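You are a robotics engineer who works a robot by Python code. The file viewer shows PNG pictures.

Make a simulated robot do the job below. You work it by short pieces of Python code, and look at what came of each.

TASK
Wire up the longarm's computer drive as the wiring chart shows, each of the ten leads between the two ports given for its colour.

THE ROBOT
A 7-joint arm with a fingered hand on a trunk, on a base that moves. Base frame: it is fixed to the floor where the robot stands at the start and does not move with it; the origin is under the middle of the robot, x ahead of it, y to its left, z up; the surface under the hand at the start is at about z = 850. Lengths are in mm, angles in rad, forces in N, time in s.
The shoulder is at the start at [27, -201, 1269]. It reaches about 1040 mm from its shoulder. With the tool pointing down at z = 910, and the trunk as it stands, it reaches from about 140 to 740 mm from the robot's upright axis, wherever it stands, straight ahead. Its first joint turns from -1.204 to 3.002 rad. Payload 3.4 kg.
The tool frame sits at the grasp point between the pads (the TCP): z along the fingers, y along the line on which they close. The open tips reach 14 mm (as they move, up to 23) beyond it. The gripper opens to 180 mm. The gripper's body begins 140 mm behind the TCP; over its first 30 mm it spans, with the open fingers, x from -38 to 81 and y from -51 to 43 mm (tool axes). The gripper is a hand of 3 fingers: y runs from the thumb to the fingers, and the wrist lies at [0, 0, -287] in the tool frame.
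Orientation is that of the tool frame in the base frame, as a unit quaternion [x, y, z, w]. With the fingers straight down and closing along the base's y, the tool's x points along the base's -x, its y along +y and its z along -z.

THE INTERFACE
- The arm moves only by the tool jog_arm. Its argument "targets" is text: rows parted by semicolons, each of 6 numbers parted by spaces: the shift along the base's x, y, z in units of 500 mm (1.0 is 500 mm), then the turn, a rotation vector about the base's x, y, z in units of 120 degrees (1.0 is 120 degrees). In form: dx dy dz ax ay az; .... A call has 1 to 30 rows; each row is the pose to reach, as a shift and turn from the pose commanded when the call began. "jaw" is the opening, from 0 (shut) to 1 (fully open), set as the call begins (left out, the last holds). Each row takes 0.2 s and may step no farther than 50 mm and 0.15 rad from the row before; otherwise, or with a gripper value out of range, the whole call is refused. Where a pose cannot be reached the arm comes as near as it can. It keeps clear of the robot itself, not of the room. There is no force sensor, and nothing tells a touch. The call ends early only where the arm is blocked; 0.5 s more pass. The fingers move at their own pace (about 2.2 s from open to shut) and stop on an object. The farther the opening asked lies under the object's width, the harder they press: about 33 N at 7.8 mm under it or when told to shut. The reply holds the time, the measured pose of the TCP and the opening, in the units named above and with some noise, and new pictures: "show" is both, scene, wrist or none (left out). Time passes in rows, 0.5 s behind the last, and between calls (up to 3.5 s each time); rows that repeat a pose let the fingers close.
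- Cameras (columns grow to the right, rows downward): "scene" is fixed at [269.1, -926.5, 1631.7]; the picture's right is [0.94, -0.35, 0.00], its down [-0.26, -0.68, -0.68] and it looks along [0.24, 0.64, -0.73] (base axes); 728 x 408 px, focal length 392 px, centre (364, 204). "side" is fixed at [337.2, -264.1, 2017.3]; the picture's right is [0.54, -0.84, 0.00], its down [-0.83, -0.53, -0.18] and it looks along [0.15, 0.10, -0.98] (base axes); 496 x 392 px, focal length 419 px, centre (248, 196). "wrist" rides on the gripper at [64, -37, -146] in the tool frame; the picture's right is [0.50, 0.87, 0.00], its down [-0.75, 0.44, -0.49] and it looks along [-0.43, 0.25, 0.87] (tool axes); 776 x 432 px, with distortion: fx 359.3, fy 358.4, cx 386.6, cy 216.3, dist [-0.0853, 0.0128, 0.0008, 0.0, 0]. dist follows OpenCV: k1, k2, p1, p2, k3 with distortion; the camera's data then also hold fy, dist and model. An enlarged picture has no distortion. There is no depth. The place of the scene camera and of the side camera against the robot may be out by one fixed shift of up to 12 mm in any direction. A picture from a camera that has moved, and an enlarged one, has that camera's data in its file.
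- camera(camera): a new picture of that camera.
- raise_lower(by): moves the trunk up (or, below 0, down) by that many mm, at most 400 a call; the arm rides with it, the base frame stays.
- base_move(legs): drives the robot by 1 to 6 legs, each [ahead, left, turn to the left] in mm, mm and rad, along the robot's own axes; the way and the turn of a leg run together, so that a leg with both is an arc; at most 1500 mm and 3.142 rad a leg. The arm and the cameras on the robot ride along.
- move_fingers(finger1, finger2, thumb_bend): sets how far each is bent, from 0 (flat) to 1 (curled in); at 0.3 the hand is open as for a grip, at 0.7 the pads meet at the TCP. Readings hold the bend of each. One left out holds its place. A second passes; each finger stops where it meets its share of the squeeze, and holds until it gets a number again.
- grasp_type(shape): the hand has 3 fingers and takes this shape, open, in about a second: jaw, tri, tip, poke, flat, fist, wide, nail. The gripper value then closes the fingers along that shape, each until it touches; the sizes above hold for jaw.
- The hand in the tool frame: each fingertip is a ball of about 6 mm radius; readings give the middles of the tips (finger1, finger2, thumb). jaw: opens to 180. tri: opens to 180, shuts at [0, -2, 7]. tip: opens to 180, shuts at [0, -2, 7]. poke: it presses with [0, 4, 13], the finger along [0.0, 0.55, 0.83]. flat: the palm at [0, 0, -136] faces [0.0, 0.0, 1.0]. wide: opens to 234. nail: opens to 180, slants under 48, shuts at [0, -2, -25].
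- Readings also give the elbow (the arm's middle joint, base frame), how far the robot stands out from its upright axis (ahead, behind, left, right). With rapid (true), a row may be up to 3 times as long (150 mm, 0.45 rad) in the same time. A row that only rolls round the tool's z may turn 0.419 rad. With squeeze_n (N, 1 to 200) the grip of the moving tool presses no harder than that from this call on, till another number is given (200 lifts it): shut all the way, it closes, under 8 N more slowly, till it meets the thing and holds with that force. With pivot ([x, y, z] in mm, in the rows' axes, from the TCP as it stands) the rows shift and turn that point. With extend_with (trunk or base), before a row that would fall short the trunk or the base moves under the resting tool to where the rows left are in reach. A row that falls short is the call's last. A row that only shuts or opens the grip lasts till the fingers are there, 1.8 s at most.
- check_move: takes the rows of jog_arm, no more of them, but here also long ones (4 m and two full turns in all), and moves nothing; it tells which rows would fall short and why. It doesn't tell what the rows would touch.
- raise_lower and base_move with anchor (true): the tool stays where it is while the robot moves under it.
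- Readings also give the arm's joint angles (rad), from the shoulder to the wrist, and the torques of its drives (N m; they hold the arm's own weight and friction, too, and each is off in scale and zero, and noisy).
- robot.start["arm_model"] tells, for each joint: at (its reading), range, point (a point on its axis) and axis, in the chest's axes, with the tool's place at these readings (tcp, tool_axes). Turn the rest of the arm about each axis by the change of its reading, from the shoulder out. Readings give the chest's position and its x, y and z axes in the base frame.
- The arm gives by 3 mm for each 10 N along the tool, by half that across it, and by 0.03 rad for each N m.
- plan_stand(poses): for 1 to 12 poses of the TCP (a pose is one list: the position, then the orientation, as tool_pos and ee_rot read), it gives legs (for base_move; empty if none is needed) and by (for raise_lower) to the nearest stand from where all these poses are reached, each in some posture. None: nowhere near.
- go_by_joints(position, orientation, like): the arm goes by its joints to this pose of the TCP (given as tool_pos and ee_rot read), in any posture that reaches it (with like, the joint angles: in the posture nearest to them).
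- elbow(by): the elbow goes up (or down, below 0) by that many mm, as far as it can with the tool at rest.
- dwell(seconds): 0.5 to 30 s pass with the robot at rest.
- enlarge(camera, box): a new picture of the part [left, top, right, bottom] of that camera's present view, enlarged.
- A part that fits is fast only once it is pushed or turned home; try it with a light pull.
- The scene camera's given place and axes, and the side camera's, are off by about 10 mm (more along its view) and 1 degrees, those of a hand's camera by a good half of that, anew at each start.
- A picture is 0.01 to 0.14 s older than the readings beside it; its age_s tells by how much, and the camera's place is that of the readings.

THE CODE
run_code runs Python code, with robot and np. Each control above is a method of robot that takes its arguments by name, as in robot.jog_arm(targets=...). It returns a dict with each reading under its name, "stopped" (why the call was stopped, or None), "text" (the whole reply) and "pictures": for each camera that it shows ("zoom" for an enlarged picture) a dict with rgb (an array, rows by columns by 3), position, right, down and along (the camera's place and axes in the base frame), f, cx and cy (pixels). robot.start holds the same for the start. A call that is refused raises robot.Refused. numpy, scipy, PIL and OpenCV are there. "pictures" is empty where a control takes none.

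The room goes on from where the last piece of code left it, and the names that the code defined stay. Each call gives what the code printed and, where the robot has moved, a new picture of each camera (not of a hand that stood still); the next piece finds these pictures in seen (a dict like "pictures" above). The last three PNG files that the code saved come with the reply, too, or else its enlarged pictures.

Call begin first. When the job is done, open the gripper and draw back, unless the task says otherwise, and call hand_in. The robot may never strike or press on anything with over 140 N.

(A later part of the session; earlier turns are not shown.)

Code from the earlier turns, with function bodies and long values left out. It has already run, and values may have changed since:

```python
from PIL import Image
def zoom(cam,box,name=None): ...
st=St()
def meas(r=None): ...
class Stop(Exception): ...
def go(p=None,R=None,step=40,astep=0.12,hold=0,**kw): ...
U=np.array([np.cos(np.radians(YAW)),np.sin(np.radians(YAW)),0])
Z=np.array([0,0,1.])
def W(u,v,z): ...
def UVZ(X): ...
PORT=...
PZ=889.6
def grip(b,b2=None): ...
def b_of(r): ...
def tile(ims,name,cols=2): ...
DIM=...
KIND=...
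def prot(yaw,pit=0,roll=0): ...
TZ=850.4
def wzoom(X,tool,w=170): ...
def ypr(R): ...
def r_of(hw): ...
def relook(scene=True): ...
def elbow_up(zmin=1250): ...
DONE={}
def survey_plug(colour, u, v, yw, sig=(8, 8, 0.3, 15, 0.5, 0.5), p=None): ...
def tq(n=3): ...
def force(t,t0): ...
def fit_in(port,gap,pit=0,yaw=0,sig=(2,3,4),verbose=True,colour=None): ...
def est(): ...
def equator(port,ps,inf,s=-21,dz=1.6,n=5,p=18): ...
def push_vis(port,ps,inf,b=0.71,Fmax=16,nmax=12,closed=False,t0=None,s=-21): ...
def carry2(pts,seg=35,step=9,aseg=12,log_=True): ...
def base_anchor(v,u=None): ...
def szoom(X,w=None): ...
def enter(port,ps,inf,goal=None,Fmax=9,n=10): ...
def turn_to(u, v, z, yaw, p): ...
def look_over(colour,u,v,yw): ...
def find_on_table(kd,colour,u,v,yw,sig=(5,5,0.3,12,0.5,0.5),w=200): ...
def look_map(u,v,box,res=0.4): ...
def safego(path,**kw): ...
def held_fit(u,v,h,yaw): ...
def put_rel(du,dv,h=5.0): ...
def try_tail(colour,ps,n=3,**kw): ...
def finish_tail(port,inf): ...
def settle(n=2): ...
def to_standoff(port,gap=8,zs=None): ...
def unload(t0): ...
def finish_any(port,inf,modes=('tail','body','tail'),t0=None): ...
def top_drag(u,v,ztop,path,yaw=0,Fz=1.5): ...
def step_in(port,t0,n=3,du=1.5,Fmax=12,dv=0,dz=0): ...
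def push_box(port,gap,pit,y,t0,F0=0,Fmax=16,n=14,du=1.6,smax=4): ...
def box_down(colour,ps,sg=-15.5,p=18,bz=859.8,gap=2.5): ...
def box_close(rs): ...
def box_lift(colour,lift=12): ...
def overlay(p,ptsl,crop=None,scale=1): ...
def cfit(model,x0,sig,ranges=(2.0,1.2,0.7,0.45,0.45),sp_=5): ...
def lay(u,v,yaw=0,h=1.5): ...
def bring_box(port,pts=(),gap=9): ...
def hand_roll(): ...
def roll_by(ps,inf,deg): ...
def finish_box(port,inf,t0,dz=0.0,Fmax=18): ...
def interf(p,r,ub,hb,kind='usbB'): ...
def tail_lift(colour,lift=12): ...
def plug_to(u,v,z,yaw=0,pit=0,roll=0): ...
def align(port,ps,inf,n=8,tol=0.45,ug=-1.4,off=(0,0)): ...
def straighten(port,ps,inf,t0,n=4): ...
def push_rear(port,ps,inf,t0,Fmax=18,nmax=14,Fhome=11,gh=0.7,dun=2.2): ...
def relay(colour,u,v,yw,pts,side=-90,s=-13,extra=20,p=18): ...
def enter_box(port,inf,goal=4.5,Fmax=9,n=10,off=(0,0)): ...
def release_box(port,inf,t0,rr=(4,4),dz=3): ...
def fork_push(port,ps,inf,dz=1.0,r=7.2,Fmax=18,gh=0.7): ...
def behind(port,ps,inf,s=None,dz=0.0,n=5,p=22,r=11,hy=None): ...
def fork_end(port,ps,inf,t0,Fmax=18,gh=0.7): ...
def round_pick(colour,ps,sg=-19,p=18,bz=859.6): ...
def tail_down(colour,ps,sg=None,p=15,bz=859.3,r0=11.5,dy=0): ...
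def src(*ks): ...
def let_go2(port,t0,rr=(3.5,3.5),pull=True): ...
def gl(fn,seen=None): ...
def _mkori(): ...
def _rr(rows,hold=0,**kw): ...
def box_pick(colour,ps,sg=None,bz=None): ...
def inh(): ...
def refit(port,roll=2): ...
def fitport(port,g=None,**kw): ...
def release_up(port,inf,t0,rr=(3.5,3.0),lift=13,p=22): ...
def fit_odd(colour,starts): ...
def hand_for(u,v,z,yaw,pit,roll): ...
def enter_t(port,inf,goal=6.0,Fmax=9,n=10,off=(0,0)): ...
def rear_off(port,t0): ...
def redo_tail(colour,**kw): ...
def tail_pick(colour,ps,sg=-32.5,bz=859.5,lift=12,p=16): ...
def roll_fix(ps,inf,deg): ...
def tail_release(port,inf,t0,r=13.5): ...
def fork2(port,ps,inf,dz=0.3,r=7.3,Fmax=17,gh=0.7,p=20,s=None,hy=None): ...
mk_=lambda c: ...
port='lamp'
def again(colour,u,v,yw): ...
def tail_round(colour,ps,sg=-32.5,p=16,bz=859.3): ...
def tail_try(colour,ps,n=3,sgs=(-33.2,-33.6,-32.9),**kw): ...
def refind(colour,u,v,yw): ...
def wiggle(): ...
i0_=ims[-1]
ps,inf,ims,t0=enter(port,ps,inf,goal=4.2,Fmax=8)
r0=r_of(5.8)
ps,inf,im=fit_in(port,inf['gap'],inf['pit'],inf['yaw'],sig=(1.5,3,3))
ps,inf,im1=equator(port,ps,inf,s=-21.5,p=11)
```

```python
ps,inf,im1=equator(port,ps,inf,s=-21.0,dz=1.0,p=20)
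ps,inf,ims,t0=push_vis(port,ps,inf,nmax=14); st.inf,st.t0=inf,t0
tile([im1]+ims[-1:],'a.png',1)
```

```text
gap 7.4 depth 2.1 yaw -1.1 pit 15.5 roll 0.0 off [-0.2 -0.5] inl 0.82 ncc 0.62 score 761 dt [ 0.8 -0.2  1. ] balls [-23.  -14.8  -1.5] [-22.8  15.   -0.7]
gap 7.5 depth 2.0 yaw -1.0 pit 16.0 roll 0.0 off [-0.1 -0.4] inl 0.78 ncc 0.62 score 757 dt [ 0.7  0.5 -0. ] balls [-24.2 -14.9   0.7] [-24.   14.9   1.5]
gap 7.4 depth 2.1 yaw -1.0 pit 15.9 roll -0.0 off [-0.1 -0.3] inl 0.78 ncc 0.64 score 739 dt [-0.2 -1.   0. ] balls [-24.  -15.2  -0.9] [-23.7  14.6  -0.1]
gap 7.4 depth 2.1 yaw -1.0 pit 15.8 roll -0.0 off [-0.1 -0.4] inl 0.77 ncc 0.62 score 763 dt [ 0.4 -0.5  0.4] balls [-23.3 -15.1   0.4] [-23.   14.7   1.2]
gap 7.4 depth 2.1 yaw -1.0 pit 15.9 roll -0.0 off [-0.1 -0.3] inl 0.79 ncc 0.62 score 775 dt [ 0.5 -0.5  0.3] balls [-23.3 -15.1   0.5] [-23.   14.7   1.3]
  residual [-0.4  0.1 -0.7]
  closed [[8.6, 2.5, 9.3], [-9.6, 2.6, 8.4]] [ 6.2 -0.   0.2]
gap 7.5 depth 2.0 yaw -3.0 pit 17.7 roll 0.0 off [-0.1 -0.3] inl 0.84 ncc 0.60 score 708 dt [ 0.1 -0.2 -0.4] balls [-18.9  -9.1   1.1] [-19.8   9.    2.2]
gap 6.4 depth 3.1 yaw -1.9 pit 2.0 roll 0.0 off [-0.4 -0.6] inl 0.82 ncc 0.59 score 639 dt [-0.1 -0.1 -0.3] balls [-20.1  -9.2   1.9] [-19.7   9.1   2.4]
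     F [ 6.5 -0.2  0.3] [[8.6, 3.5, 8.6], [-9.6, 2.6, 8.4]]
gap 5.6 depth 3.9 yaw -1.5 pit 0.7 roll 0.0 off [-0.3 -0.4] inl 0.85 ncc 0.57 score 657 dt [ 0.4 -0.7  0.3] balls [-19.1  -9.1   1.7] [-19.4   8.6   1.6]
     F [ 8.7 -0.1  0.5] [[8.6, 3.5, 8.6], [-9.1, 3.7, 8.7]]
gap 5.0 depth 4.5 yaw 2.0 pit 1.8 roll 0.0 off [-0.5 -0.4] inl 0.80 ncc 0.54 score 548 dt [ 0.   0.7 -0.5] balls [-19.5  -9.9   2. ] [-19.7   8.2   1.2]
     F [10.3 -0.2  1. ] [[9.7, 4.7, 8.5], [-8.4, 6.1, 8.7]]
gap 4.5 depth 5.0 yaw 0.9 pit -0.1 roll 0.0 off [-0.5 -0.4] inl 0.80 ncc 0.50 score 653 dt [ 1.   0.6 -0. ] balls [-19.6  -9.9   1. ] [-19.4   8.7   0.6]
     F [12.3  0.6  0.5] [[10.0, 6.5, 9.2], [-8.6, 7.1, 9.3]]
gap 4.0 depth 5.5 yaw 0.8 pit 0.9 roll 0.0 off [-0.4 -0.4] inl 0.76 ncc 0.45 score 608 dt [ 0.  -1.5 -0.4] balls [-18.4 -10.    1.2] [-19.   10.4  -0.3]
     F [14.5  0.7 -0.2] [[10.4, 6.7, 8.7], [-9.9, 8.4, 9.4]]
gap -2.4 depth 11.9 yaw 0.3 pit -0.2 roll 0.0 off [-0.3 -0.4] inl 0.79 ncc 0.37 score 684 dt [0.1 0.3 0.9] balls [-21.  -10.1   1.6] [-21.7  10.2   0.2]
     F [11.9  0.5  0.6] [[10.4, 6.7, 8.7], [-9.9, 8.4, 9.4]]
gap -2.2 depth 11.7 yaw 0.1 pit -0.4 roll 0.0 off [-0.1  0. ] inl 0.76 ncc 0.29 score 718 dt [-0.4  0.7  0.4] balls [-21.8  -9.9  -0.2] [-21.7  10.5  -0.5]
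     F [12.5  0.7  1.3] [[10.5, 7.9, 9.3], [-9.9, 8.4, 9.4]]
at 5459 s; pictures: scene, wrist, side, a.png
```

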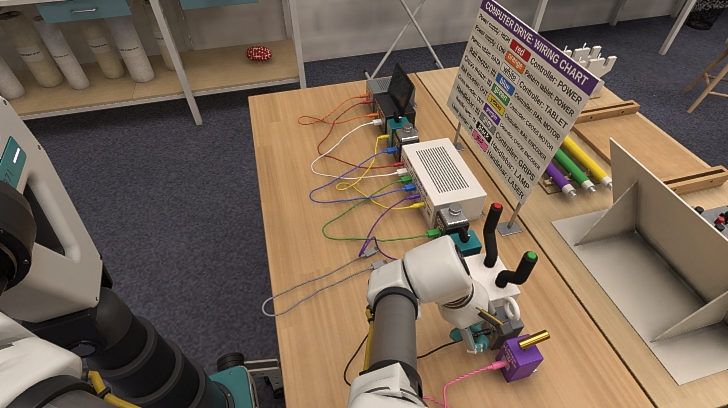

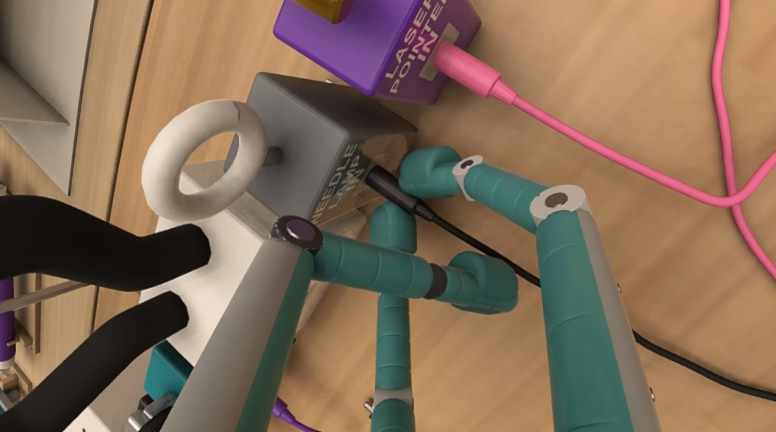

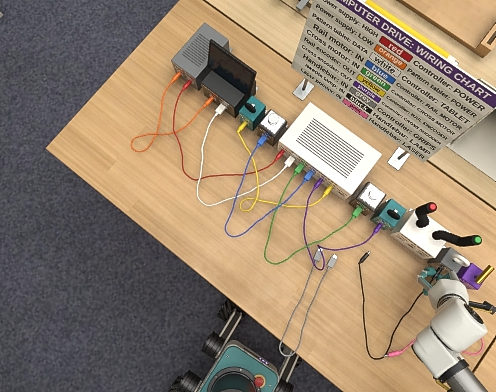

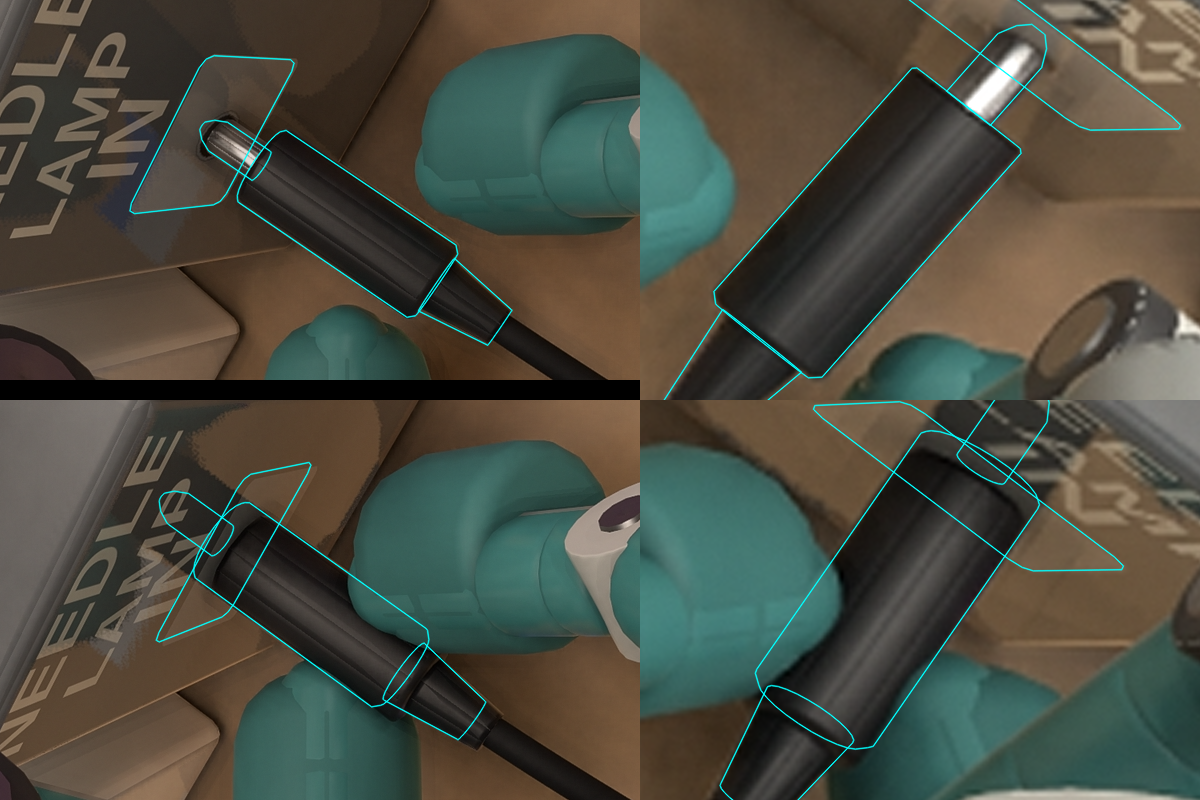

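```python
ps,inf,im=let_go2(port,t0,rr=(3.5,3.5)); DONE[port]='black'
i1_=wzoom(W(-12,PORT[port],PZ),meas(),130); i2_=szoom(W(-12,PORT[port],PZ))
tile([im,np.hstack([i1_['rgb'][:392],i2_['rgb']])],'a.png',1)
```

```text
pull [-3.2  0.3  2.8]
gap -1.4 depth 10.9 yaw -0.3 pit 0.3 roll -0.0 off [-0.1 -0.1] inl 0.84 ncc 0.63 score 725 dt [ 0.5 -0.4  0.2] balls [-49.6 -15.   26.1] [-48.7  14.5  26.2]
at 5467 s; pictures: scene, wrist, side, a.png
```

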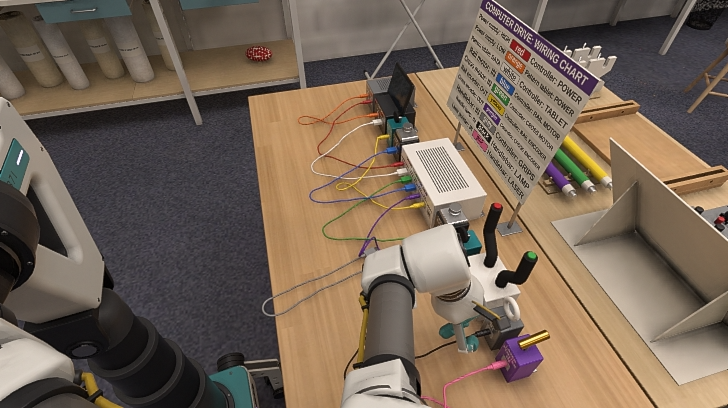

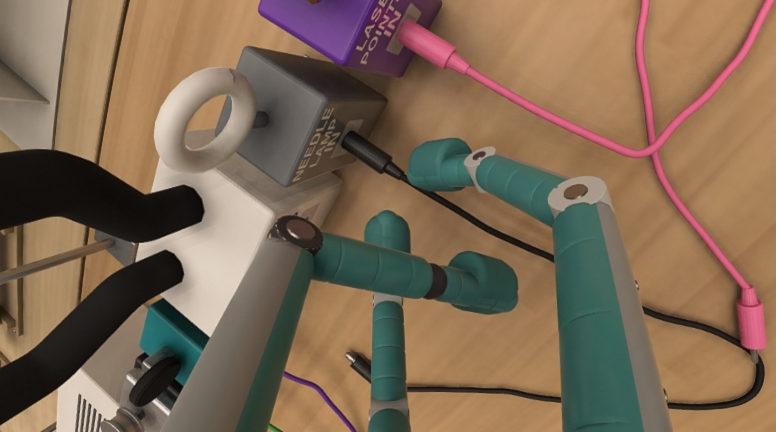

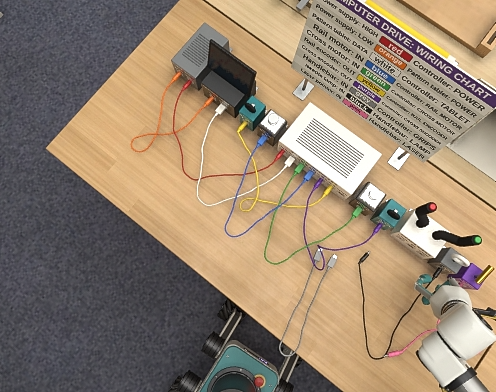

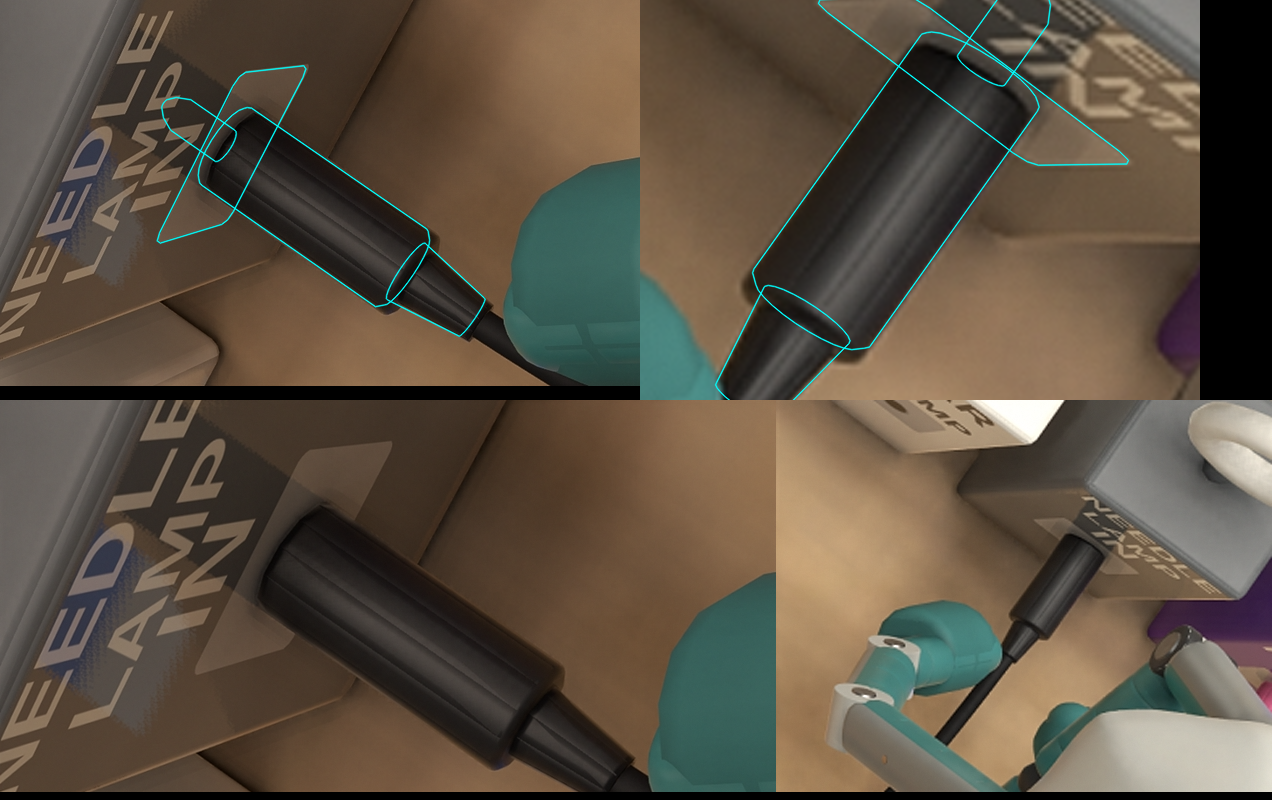

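```python
port='h_lamp'
go(st.p+Z*50-U*40,step=15); base_anchor(-450,-700); elbow_up(1300)
turn_to(-110,-555,970,0,16)
u,v,yw=look_over('black',-65,-540,0); ps,top=survey_plug('black',u,v,yw,sig=(4,4,.3,8,.5,.5),p=16); tile([top,st.top],'b.png',2)
```

```text
base None (array([-699.28, -452.07]), -0.006) tool [ -84. -684.  974.] [174.1, -905.4, 1345.2]
blobs [[30.0, -82.0, -517.0, -4.0], [90.0, 19.0, -531.0, -45.0], [95.0, 4.0, -478.0, 84.0]]
black at [ -80.7 -516.1  855.5] yaw -5.1 inl 0.80 score 233
  blocked area left/right mm2 [0.0, 0.0]
at 5478 s; pictures: scene, wrist, side, b.png
```

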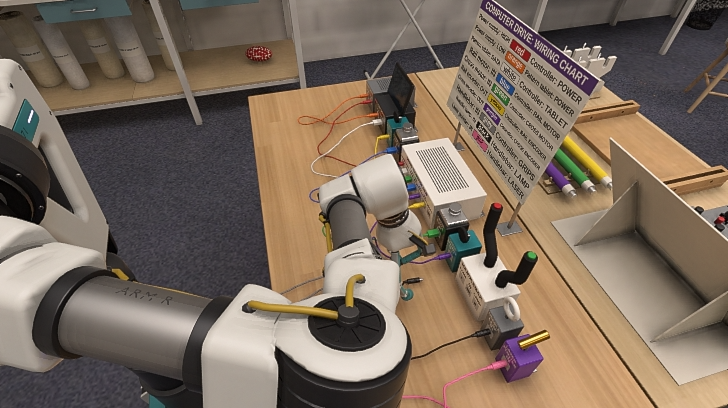

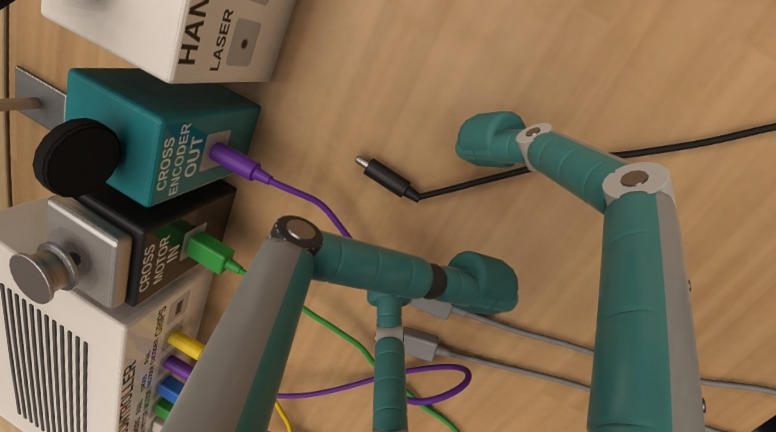

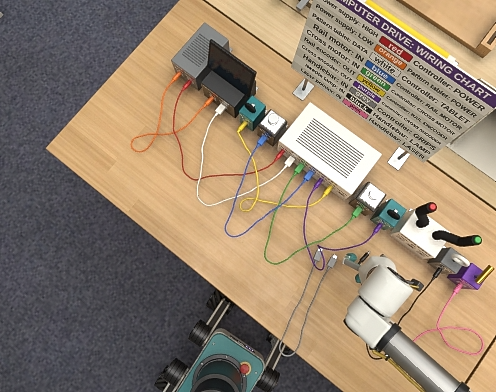

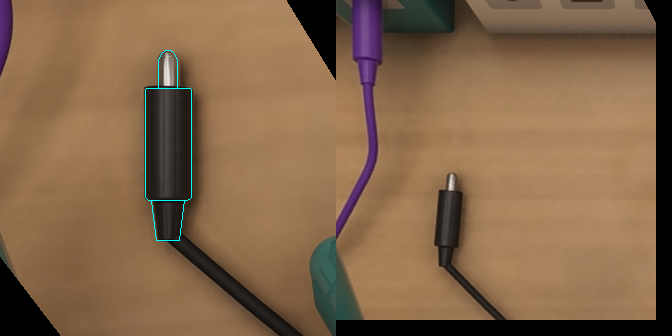

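```python
ps=tail_try('black',ps,sgs=(-34.4,-35.0,-33.9),bz=859.4); wiggle(); ps,im=relook(); tile([st.dbg[-1],im],'a.png',2)
```

```text
black at [ -81.1 -515.7  855.1] yaw -4.9 inl 0.75 score 242
black at [ -81.5 -514.7  855.6] yaw -4.8 inl 0.75 score 266
  balls [[-37.3, -13.2, 4.3], [-36.0, 9.0, 3.0]] mid [-36.7  -2.1   3.6] bz 859.5
black at [ -81.3 -515.2  855.5] yaw -4.6 inl 0.71 score 259
  balls [[-37.7, -12.7, 4.5], [-36.4, 9.4, 3.2]] mid [-37.1  -1.6   3.8] bz 859.9
[[6.4, 1.3, 7.5], [-4.0, 0.9, 5.9]]
plug [ -68.4 -515.4  859.4] ypr [ 6.8 -1.7  0. ] inl 0.71 balls [-45.    0.3  14.8] [-43.1   9.7  14.1]
frac 0.49 relyaw 12.0 [[4.6, 1.8, 5.7], [-5.0, 2.1, 6.4]]
still on the table
blobs []
Traceback (most recent call last):
  File "code440", line 1, in <module>
    ps=tail_try('black',ps,sgs=(-34.4,-35.0,-33.9),bz=859.4); wiggle(); ps,im=relook(); tile([st.dbg[-1],im],'a.png',2)
  File "code430", line 12, in tail_try
    grip(b_of(13)); go(st.p+Z*25,step=6); grip(b_of(30)); u,v,yw=find_wide(colour,q[0]+4,q[1],yw)
                                                                 ~~~~~~~~~^^^^^^^^^^^^^^^^^^^^^^^
  File "code205", line 44, in find_wide
    if not o: Image.fromarray(top).save('a.png'); raise Stop('no plug')
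                                                  ^^^^^^^^^^^^^^^^^^^^^
Stop: no plug
at 5497 s; pictures: scene, wrist, side, a.png
```

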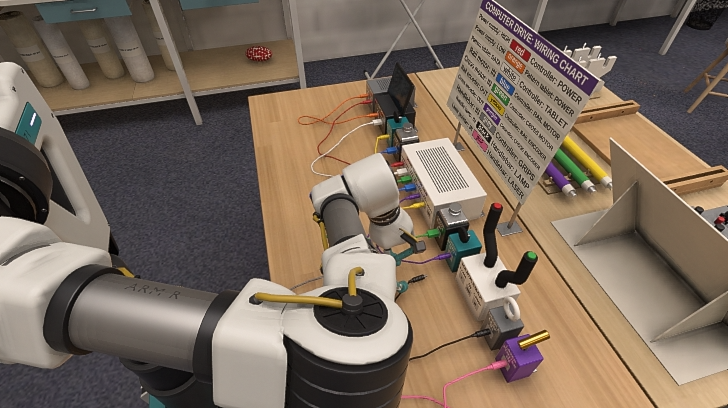

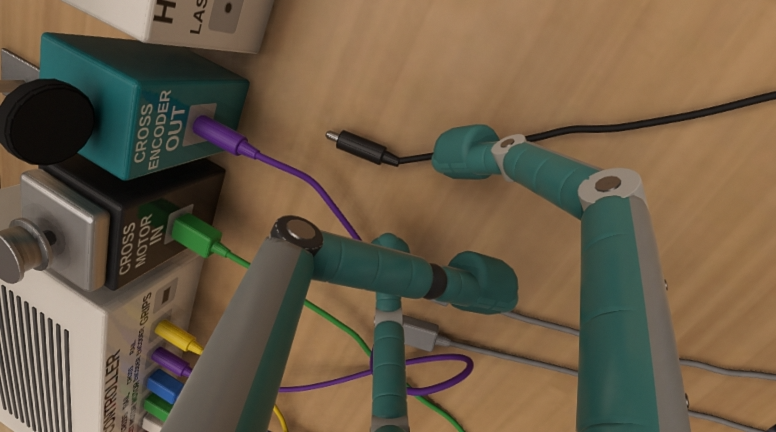

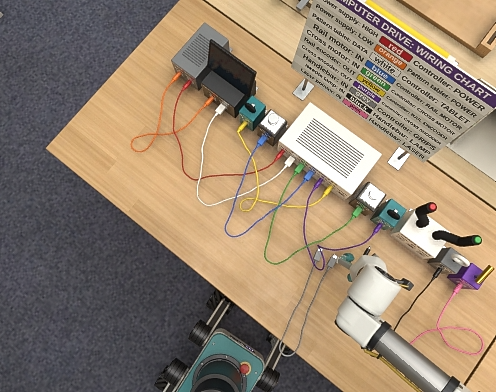

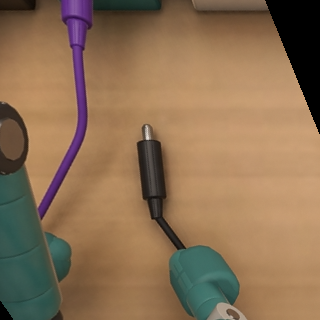

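```python
import time
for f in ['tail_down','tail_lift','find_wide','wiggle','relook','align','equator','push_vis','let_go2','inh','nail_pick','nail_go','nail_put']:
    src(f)
ps,im=find_on_table('barrel','black',-68,-514,7,(6,6,.3,10,.5,.5))
tile([im,wzoom(W(-100,-514,TZ),meas(),500)],'a.png',2)
```

```text
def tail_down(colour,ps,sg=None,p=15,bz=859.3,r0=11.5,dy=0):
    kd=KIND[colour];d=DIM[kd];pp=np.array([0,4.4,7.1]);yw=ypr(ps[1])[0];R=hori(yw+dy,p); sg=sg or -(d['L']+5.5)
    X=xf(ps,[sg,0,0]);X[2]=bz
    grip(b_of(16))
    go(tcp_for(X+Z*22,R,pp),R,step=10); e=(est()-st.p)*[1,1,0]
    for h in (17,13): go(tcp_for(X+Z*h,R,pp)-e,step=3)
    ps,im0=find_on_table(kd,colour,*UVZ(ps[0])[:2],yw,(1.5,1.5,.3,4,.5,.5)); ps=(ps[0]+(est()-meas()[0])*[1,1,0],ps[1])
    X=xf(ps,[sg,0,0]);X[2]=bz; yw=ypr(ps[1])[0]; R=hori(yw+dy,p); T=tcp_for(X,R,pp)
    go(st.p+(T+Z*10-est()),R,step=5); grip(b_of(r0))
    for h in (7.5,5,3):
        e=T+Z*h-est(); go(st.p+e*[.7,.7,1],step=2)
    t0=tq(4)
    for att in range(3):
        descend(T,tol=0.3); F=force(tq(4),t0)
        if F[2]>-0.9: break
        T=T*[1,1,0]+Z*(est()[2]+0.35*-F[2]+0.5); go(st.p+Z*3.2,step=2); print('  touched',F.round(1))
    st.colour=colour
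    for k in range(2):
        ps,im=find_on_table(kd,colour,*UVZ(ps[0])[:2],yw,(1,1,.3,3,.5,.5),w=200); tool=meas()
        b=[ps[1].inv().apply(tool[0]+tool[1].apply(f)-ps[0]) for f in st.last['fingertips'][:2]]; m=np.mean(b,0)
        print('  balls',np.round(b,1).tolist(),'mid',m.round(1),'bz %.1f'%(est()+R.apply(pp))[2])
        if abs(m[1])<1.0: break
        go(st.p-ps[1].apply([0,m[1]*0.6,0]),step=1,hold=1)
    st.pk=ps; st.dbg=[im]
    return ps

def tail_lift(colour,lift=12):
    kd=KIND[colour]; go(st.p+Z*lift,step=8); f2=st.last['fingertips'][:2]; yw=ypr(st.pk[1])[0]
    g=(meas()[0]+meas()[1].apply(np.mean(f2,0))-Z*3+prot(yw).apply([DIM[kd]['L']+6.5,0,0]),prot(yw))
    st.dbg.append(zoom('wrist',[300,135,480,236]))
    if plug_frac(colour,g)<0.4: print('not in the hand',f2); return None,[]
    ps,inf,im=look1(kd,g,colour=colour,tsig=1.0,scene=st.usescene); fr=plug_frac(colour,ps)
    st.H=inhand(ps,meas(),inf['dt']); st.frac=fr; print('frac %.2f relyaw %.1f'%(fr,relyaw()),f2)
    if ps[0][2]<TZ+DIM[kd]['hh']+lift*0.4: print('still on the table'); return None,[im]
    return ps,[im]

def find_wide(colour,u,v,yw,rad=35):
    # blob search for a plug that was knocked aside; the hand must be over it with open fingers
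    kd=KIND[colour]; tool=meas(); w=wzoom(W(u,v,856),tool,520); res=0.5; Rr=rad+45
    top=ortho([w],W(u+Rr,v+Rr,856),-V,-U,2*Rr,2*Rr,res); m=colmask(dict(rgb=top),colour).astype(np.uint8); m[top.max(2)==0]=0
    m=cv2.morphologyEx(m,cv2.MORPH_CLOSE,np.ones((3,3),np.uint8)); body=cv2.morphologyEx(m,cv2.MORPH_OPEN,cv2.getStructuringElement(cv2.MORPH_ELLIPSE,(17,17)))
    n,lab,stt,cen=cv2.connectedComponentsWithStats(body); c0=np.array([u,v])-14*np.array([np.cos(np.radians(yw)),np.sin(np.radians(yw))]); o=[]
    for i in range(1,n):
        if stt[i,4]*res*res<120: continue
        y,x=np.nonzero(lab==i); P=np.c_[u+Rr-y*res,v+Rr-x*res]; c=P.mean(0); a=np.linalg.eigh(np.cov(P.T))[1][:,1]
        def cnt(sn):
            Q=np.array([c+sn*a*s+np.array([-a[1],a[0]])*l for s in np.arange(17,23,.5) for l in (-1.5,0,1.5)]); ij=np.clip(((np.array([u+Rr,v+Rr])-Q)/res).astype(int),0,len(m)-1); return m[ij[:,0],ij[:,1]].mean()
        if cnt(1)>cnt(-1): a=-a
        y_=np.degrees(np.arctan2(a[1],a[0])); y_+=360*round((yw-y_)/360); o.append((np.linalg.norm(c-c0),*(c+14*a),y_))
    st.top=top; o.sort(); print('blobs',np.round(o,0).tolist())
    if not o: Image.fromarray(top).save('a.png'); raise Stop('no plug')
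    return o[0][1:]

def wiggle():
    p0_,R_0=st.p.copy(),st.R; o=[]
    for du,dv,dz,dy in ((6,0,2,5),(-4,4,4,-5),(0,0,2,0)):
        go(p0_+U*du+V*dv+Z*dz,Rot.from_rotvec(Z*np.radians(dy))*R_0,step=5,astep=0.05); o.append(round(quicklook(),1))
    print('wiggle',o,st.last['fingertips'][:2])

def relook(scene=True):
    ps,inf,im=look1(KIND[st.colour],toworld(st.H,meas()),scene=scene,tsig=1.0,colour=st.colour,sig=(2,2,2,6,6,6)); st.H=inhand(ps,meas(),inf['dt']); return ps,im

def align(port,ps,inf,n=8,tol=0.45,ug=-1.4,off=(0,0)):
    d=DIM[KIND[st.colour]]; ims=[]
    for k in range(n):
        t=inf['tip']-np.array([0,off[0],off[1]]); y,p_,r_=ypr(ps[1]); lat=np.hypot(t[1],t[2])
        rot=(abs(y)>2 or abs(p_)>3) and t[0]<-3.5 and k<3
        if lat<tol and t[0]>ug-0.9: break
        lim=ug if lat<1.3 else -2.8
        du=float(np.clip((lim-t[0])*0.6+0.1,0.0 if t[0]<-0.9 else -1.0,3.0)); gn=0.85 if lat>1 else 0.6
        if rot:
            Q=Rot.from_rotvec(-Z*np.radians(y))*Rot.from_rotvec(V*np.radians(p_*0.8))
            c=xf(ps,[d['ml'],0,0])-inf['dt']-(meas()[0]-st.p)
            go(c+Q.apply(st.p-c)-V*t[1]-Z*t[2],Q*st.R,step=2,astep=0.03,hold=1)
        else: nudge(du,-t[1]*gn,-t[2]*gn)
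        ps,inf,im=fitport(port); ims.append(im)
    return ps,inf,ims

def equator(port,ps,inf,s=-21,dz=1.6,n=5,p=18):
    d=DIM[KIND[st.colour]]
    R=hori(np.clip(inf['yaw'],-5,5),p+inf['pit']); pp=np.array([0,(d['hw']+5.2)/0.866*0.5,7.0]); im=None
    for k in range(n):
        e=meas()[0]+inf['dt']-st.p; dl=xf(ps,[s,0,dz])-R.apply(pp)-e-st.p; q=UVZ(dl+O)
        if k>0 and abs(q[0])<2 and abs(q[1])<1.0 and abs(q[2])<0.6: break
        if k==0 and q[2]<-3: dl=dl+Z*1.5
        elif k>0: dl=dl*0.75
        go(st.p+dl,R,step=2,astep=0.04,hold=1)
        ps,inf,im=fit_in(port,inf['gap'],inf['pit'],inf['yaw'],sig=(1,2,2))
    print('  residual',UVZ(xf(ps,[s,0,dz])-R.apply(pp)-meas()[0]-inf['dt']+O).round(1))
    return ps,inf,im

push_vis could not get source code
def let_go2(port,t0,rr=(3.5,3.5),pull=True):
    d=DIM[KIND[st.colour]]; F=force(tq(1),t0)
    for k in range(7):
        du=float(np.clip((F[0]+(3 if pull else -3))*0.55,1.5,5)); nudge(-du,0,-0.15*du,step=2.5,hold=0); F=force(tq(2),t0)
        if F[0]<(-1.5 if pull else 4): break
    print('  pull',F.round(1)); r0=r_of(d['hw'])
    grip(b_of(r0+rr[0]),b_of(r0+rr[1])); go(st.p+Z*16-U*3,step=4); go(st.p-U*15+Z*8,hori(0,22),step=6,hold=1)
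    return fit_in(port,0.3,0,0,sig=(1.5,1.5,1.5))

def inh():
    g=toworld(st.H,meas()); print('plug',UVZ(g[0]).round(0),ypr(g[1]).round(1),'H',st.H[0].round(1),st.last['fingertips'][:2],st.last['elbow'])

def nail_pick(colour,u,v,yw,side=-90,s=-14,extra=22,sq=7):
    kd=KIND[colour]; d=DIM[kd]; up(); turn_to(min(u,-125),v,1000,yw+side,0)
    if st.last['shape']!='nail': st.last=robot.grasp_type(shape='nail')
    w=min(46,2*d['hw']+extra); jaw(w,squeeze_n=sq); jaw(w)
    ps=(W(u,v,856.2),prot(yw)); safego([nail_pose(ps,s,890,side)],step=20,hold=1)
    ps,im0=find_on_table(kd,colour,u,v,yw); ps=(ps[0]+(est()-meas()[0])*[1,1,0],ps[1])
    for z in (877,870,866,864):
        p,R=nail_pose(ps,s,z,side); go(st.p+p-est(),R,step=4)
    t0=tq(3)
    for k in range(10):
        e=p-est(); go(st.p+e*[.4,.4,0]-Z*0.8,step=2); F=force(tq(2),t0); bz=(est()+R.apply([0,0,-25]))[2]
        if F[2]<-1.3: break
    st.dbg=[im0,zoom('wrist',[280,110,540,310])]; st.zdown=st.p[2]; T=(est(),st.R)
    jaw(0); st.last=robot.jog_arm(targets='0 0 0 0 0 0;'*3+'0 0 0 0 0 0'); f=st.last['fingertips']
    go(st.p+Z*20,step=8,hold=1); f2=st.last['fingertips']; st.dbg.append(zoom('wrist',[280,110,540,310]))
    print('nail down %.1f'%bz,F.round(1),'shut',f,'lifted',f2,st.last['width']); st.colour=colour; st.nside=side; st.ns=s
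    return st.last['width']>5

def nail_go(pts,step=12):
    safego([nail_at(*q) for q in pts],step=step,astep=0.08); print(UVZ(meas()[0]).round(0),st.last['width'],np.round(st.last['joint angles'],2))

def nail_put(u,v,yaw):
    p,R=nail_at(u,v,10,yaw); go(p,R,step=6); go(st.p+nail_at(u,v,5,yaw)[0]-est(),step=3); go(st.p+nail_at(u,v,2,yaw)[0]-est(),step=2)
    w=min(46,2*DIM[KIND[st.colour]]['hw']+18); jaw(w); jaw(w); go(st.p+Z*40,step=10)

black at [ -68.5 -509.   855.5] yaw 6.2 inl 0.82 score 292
at 5497 s; pictures: a.png
```

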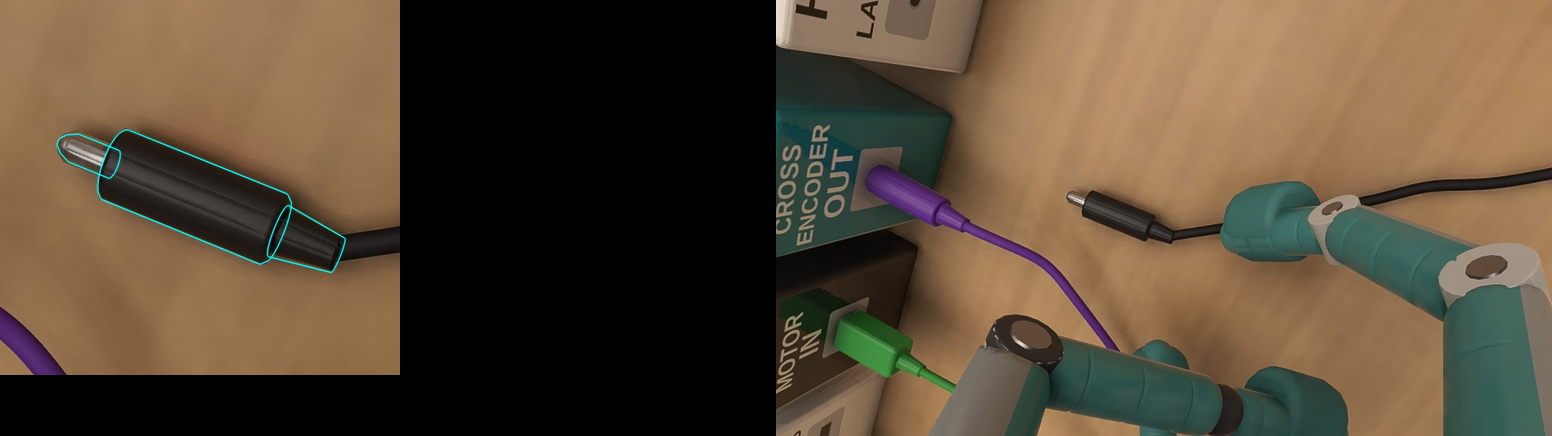

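```python
print(PORT); print(DONE); print(DIM)
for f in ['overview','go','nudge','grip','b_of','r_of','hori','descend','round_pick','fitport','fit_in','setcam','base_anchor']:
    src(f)
a=robot.camera(camera='side')['pictures']['side']['rgb']; b=robot.camera(camera='scene')['pictures']['scene']['rgb']
Image.fromarray(a).resize((992,784)).save('a.png'); Image.fromarray(b).resize((1456,816)).save('b.png')
```

```text
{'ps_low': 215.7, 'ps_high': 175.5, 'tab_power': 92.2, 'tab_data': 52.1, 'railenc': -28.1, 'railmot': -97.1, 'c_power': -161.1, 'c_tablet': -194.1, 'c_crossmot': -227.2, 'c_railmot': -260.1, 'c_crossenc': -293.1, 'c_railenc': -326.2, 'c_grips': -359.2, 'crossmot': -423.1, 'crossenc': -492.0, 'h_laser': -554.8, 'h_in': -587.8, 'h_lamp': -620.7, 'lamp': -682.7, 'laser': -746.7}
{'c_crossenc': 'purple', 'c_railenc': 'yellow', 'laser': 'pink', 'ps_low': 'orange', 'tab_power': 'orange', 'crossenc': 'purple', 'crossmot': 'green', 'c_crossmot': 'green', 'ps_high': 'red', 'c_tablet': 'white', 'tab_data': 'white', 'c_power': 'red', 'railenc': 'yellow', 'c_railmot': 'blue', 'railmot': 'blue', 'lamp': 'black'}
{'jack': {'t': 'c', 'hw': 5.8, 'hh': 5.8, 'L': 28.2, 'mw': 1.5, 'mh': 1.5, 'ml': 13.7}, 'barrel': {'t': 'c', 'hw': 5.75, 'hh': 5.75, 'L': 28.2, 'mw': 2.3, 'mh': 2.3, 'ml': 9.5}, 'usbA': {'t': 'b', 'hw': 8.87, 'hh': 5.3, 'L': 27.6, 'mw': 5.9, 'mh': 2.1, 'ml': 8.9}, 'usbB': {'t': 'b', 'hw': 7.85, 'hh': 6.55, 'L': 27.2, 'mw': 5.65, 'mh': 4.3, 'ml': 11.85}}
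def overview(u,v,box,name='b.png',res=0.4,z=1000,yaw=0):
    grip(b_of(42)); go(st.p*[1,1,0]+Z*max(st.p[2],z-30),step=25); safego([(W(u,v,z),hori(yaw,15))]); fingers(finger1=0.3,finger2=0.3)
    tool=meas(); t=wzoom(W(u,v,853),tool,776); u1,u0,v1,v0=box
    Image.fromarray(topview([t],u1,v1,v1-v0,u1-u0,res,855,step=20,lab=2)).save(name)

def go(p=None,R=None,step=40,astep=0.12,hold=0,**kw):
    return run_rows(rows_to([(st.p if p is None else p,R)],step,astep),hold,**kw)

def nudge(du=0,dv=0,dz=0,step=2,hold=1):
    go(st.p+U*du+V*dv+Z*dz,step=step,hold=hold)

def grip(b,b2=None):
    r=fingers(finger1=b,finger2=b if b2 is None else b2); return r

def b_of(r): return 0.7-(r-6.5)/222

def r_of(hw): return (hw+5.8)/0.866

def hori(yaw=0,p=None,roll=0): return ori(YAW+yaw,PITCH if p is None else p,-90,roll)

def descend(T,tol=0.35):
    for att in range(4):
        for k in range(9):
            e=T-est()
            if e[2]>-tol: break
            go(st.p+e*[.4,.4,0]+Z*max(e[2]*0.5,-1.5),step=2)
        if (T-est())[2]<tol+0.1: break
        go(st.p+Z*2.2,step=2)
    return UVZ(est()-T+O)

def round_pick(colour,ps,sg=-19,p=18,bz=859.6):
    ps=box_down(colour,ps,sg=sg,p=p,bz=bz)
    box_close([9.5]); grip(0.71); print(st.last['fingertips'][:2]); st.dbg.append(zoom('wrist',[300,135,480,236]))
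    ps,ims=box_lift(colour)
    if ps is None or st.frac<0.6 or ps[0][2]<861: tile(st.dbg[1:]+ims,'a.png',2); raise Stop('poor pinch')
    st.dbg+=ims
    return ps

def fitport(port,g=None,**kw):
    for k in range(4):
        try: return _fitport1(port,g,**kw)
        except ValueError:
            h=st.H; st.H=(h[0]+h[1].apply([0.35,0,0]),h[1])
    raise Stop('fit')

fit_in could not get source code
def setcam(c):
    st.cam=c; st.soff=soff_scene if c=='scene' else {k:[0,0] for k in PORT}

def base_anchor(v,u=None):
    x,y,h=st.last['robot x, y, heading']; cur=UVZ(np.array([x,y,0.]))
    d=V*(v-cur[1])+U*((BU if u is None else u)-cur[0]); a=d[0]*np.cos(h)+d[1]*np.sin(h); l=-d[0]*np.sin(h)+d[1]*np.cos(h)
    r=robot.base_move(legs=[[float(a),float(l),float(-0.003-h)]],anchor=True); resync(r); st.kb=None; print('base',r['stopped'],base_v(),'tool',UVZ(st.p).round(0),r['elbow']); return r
at 5497 s; pictures: a.png, b.png
```

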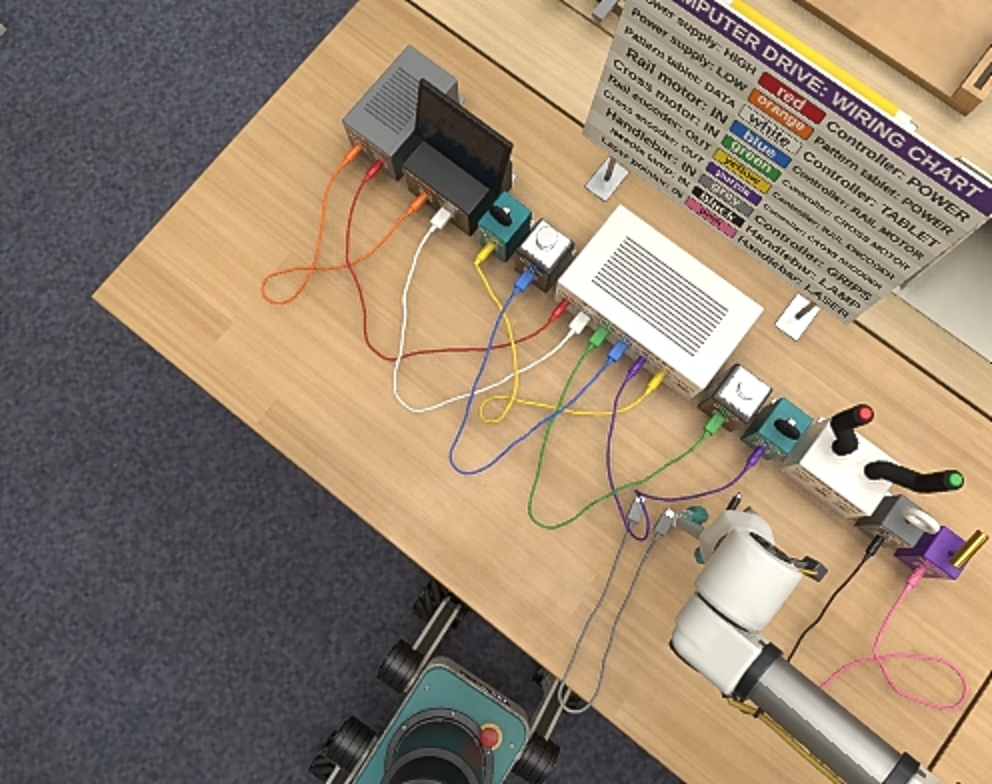

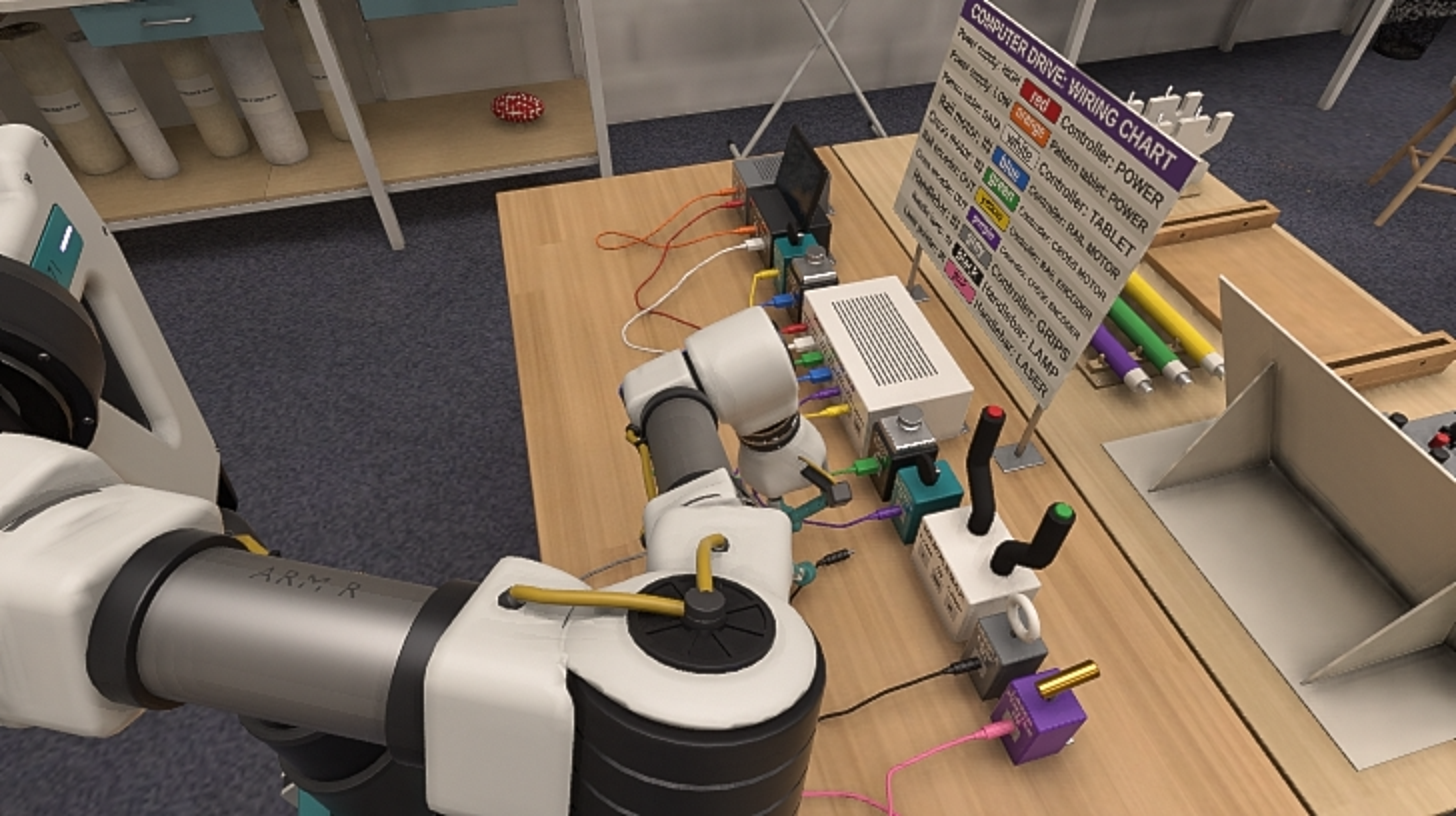

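```python
def centre_tail(colour,ps,tol=0.45,n=5):
    kd=KIND[colour]; yw=ypr(ps[1])[0]
    for k in range(n):
        ps,im=find_on_table(kd,colour,*UVZ(ps[0])[:2],yw,(1,1,.3,3,.5,.5),w=200); tool=meas()
        b=[ps[1].inv().apply(tool[0]+tool[1].apply(f)-ps[0]) for f in st.last['fingertips'][:2]]; m=np.mean(b,0)
        print('  balls',np.round(b,1).tolist(),'mid',m.round(1))
        if abs(m[1])<tol: break
        go(st.p-ps[1].apply([0,m[1]*0.7,0]),step=1,hold=1)
    st.pk=ps; return ps,im
ps=tail_down('black',ps,p=16,sg=-34.8,bz=859.5)
ps,im=centre_tail('black',ps)
tile([im,zoom('wrist',[280,110,540,310])],'a.png',2)
```

```text
black at [ -69.5 -511.3  855. ] yaw 6.1 inl 0.64 score 232
black at [ -69.7 -511.8  855.8] yaw 6.3 inl 0.70 score 244
  balls [[-36.7, -10.1, 3.1], [-36.4, 13.8, 2.5]] mid [-36.6   1.9   2.8] bz 859.7
black at [ -68.9 -510.9  855.6] yaw 6.2 inl 0.54 score 246
  balls [[-37.7, -12.8, 5.6], [-37.5, 11.1, 5.1]] mid [-37.6  -0.8   5.4] bz 860.5
black at [ -68.9 -510.9  855.5] yaw 6.0 inl 0.56 score 248
  balls [[-37.7, -12.9, 5.8], [-37.5, 11.0, 5.3]] mid [-37.6  -0.9   5.5]
black at [ -69.8 -510.6  855.3] yaw 6.0 inl 0.71 score 258
  balls [[-38.2, -12.7, 6.1], [-38.1, 11.2, 5.6]] mid [-38.2  -0.8   5.9]
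black at [ -69.4 -511.6  855. ] yaw 6.0 inl 0.63 score 251
  balls [[-38.5, -11.5, 5.0], [-38.3, 12.4, 4.5]] mid [-38.4   0.5   4.8]
black at [ -68.6 -511.4  855.2] yaw 6.0 inl 0.79 score 253
  balls [[-38.5, -11.3, 6.2], [-38.3, 12.6, 5.6]] mid [-38.4   0.6   5.9]
black at [ -68.7 -511.5  855.1] yaw 6.0 inl 0.77 score 258
  balls [[-38.3, -11.3, 6.4], [-38.1, 12.6, 5.9]] mid [-38.2   0.6   6.2]
at 5510 s; pictures: scene, wrist, side, a.png
```

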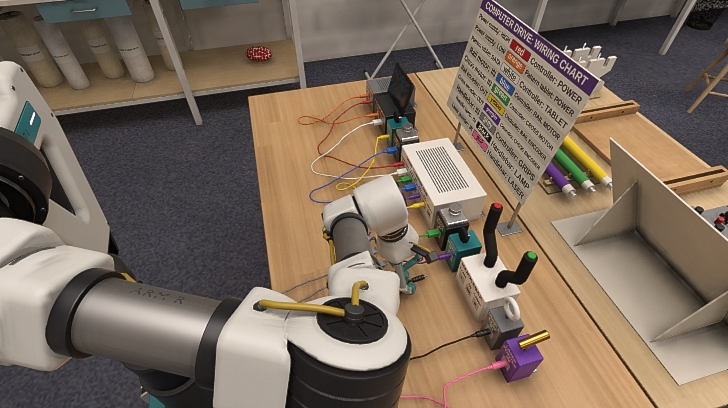

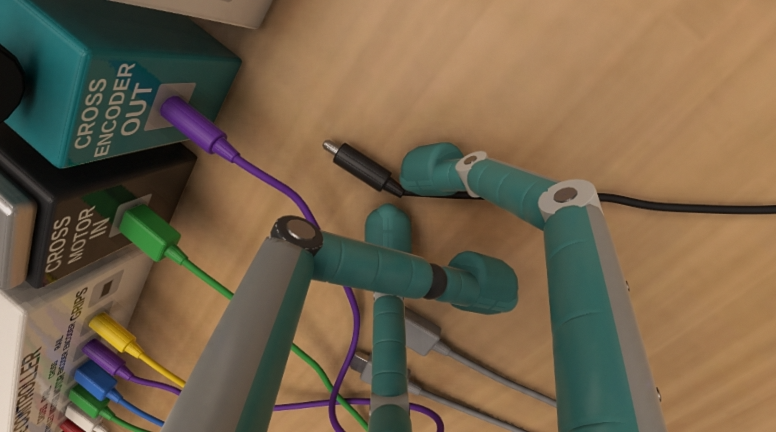

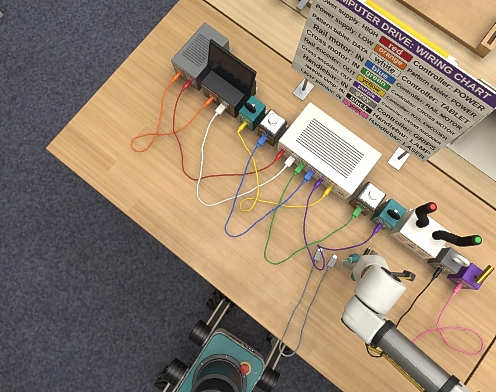

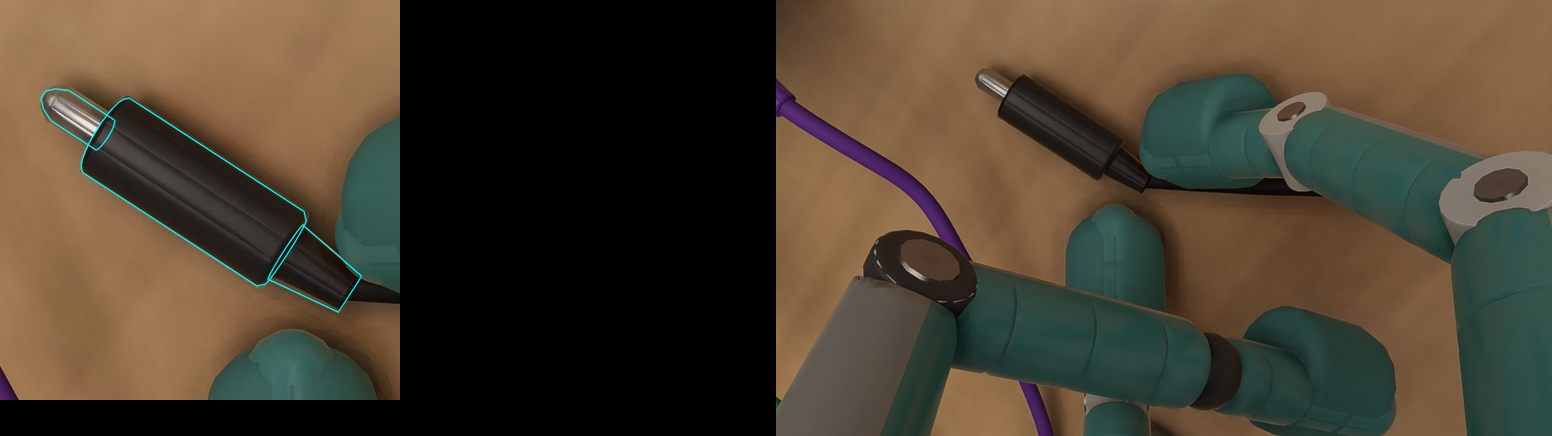

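```python
def place_tail(colour,ps,s=-35.2,h=4.0,n=7,tol=(0.7,0.5,0.7)):
    kd=KIND[colour]; yw=ypr(ps[1])[0]; t0=tq(3)
    for k in range(n):
        ps,im=find_on_table(kd,colour,*UVZ(ps[0])[:2],yw,(1,1,.3,3,.5,.5),w=200); tool=meas()
        b=[ps[1].inv().apply(tool[0]+tool[1].apply(f)-ps[0]) for f in st.last['fingertips'][:2]]; m=np.mean(b,0)
        bz=(est()+st.R.apply([0,4.4,7.1]))[2]
        print('  mid',m.round(1),'bz %.1f'%bz,force(tq(2),t0).round(1))
        e=np.array([s-m[0],-m[1],h-m[2]])
        if (abs(e)<tol).all(): break
        e=e*0.6; e[2]=max(e[2],-1.0)
        if bz<859.3: e[2]=max(e[2],0)
        go(st.p+prot(yw).apply(e),step=1,hold=1)
    st.pk=ps; return ps,im
ps,im=place_tail('black',ps)
tile([im,zoom('wrist',[280,110,540,310])],'a.png',2)
```

```text
black at [ -68.7 -511.4  855.1] yaw 6.0 inl 0.78 score 258
  mid [-38.2   0.6   6.2] bz 861.0 [ 0.8  0.3 -1.2]
black at [ -69.1 -511.3  855.2] yaw 6.1 inl 0.58 score 259
  mid [-36.4  -0.4   4.9] bz 860.5 [ 0.4  0.4 -0.8]
black at [ -69.6 -510.4  855.6] yaw 6.3 inl 0.56 score 264
  mid [-35.1  -0.1   4.5] bz 859.9 [ 0.6  0.2 -1.5]
at 5514 s; pictures: scene, wrist, side, a.png
```

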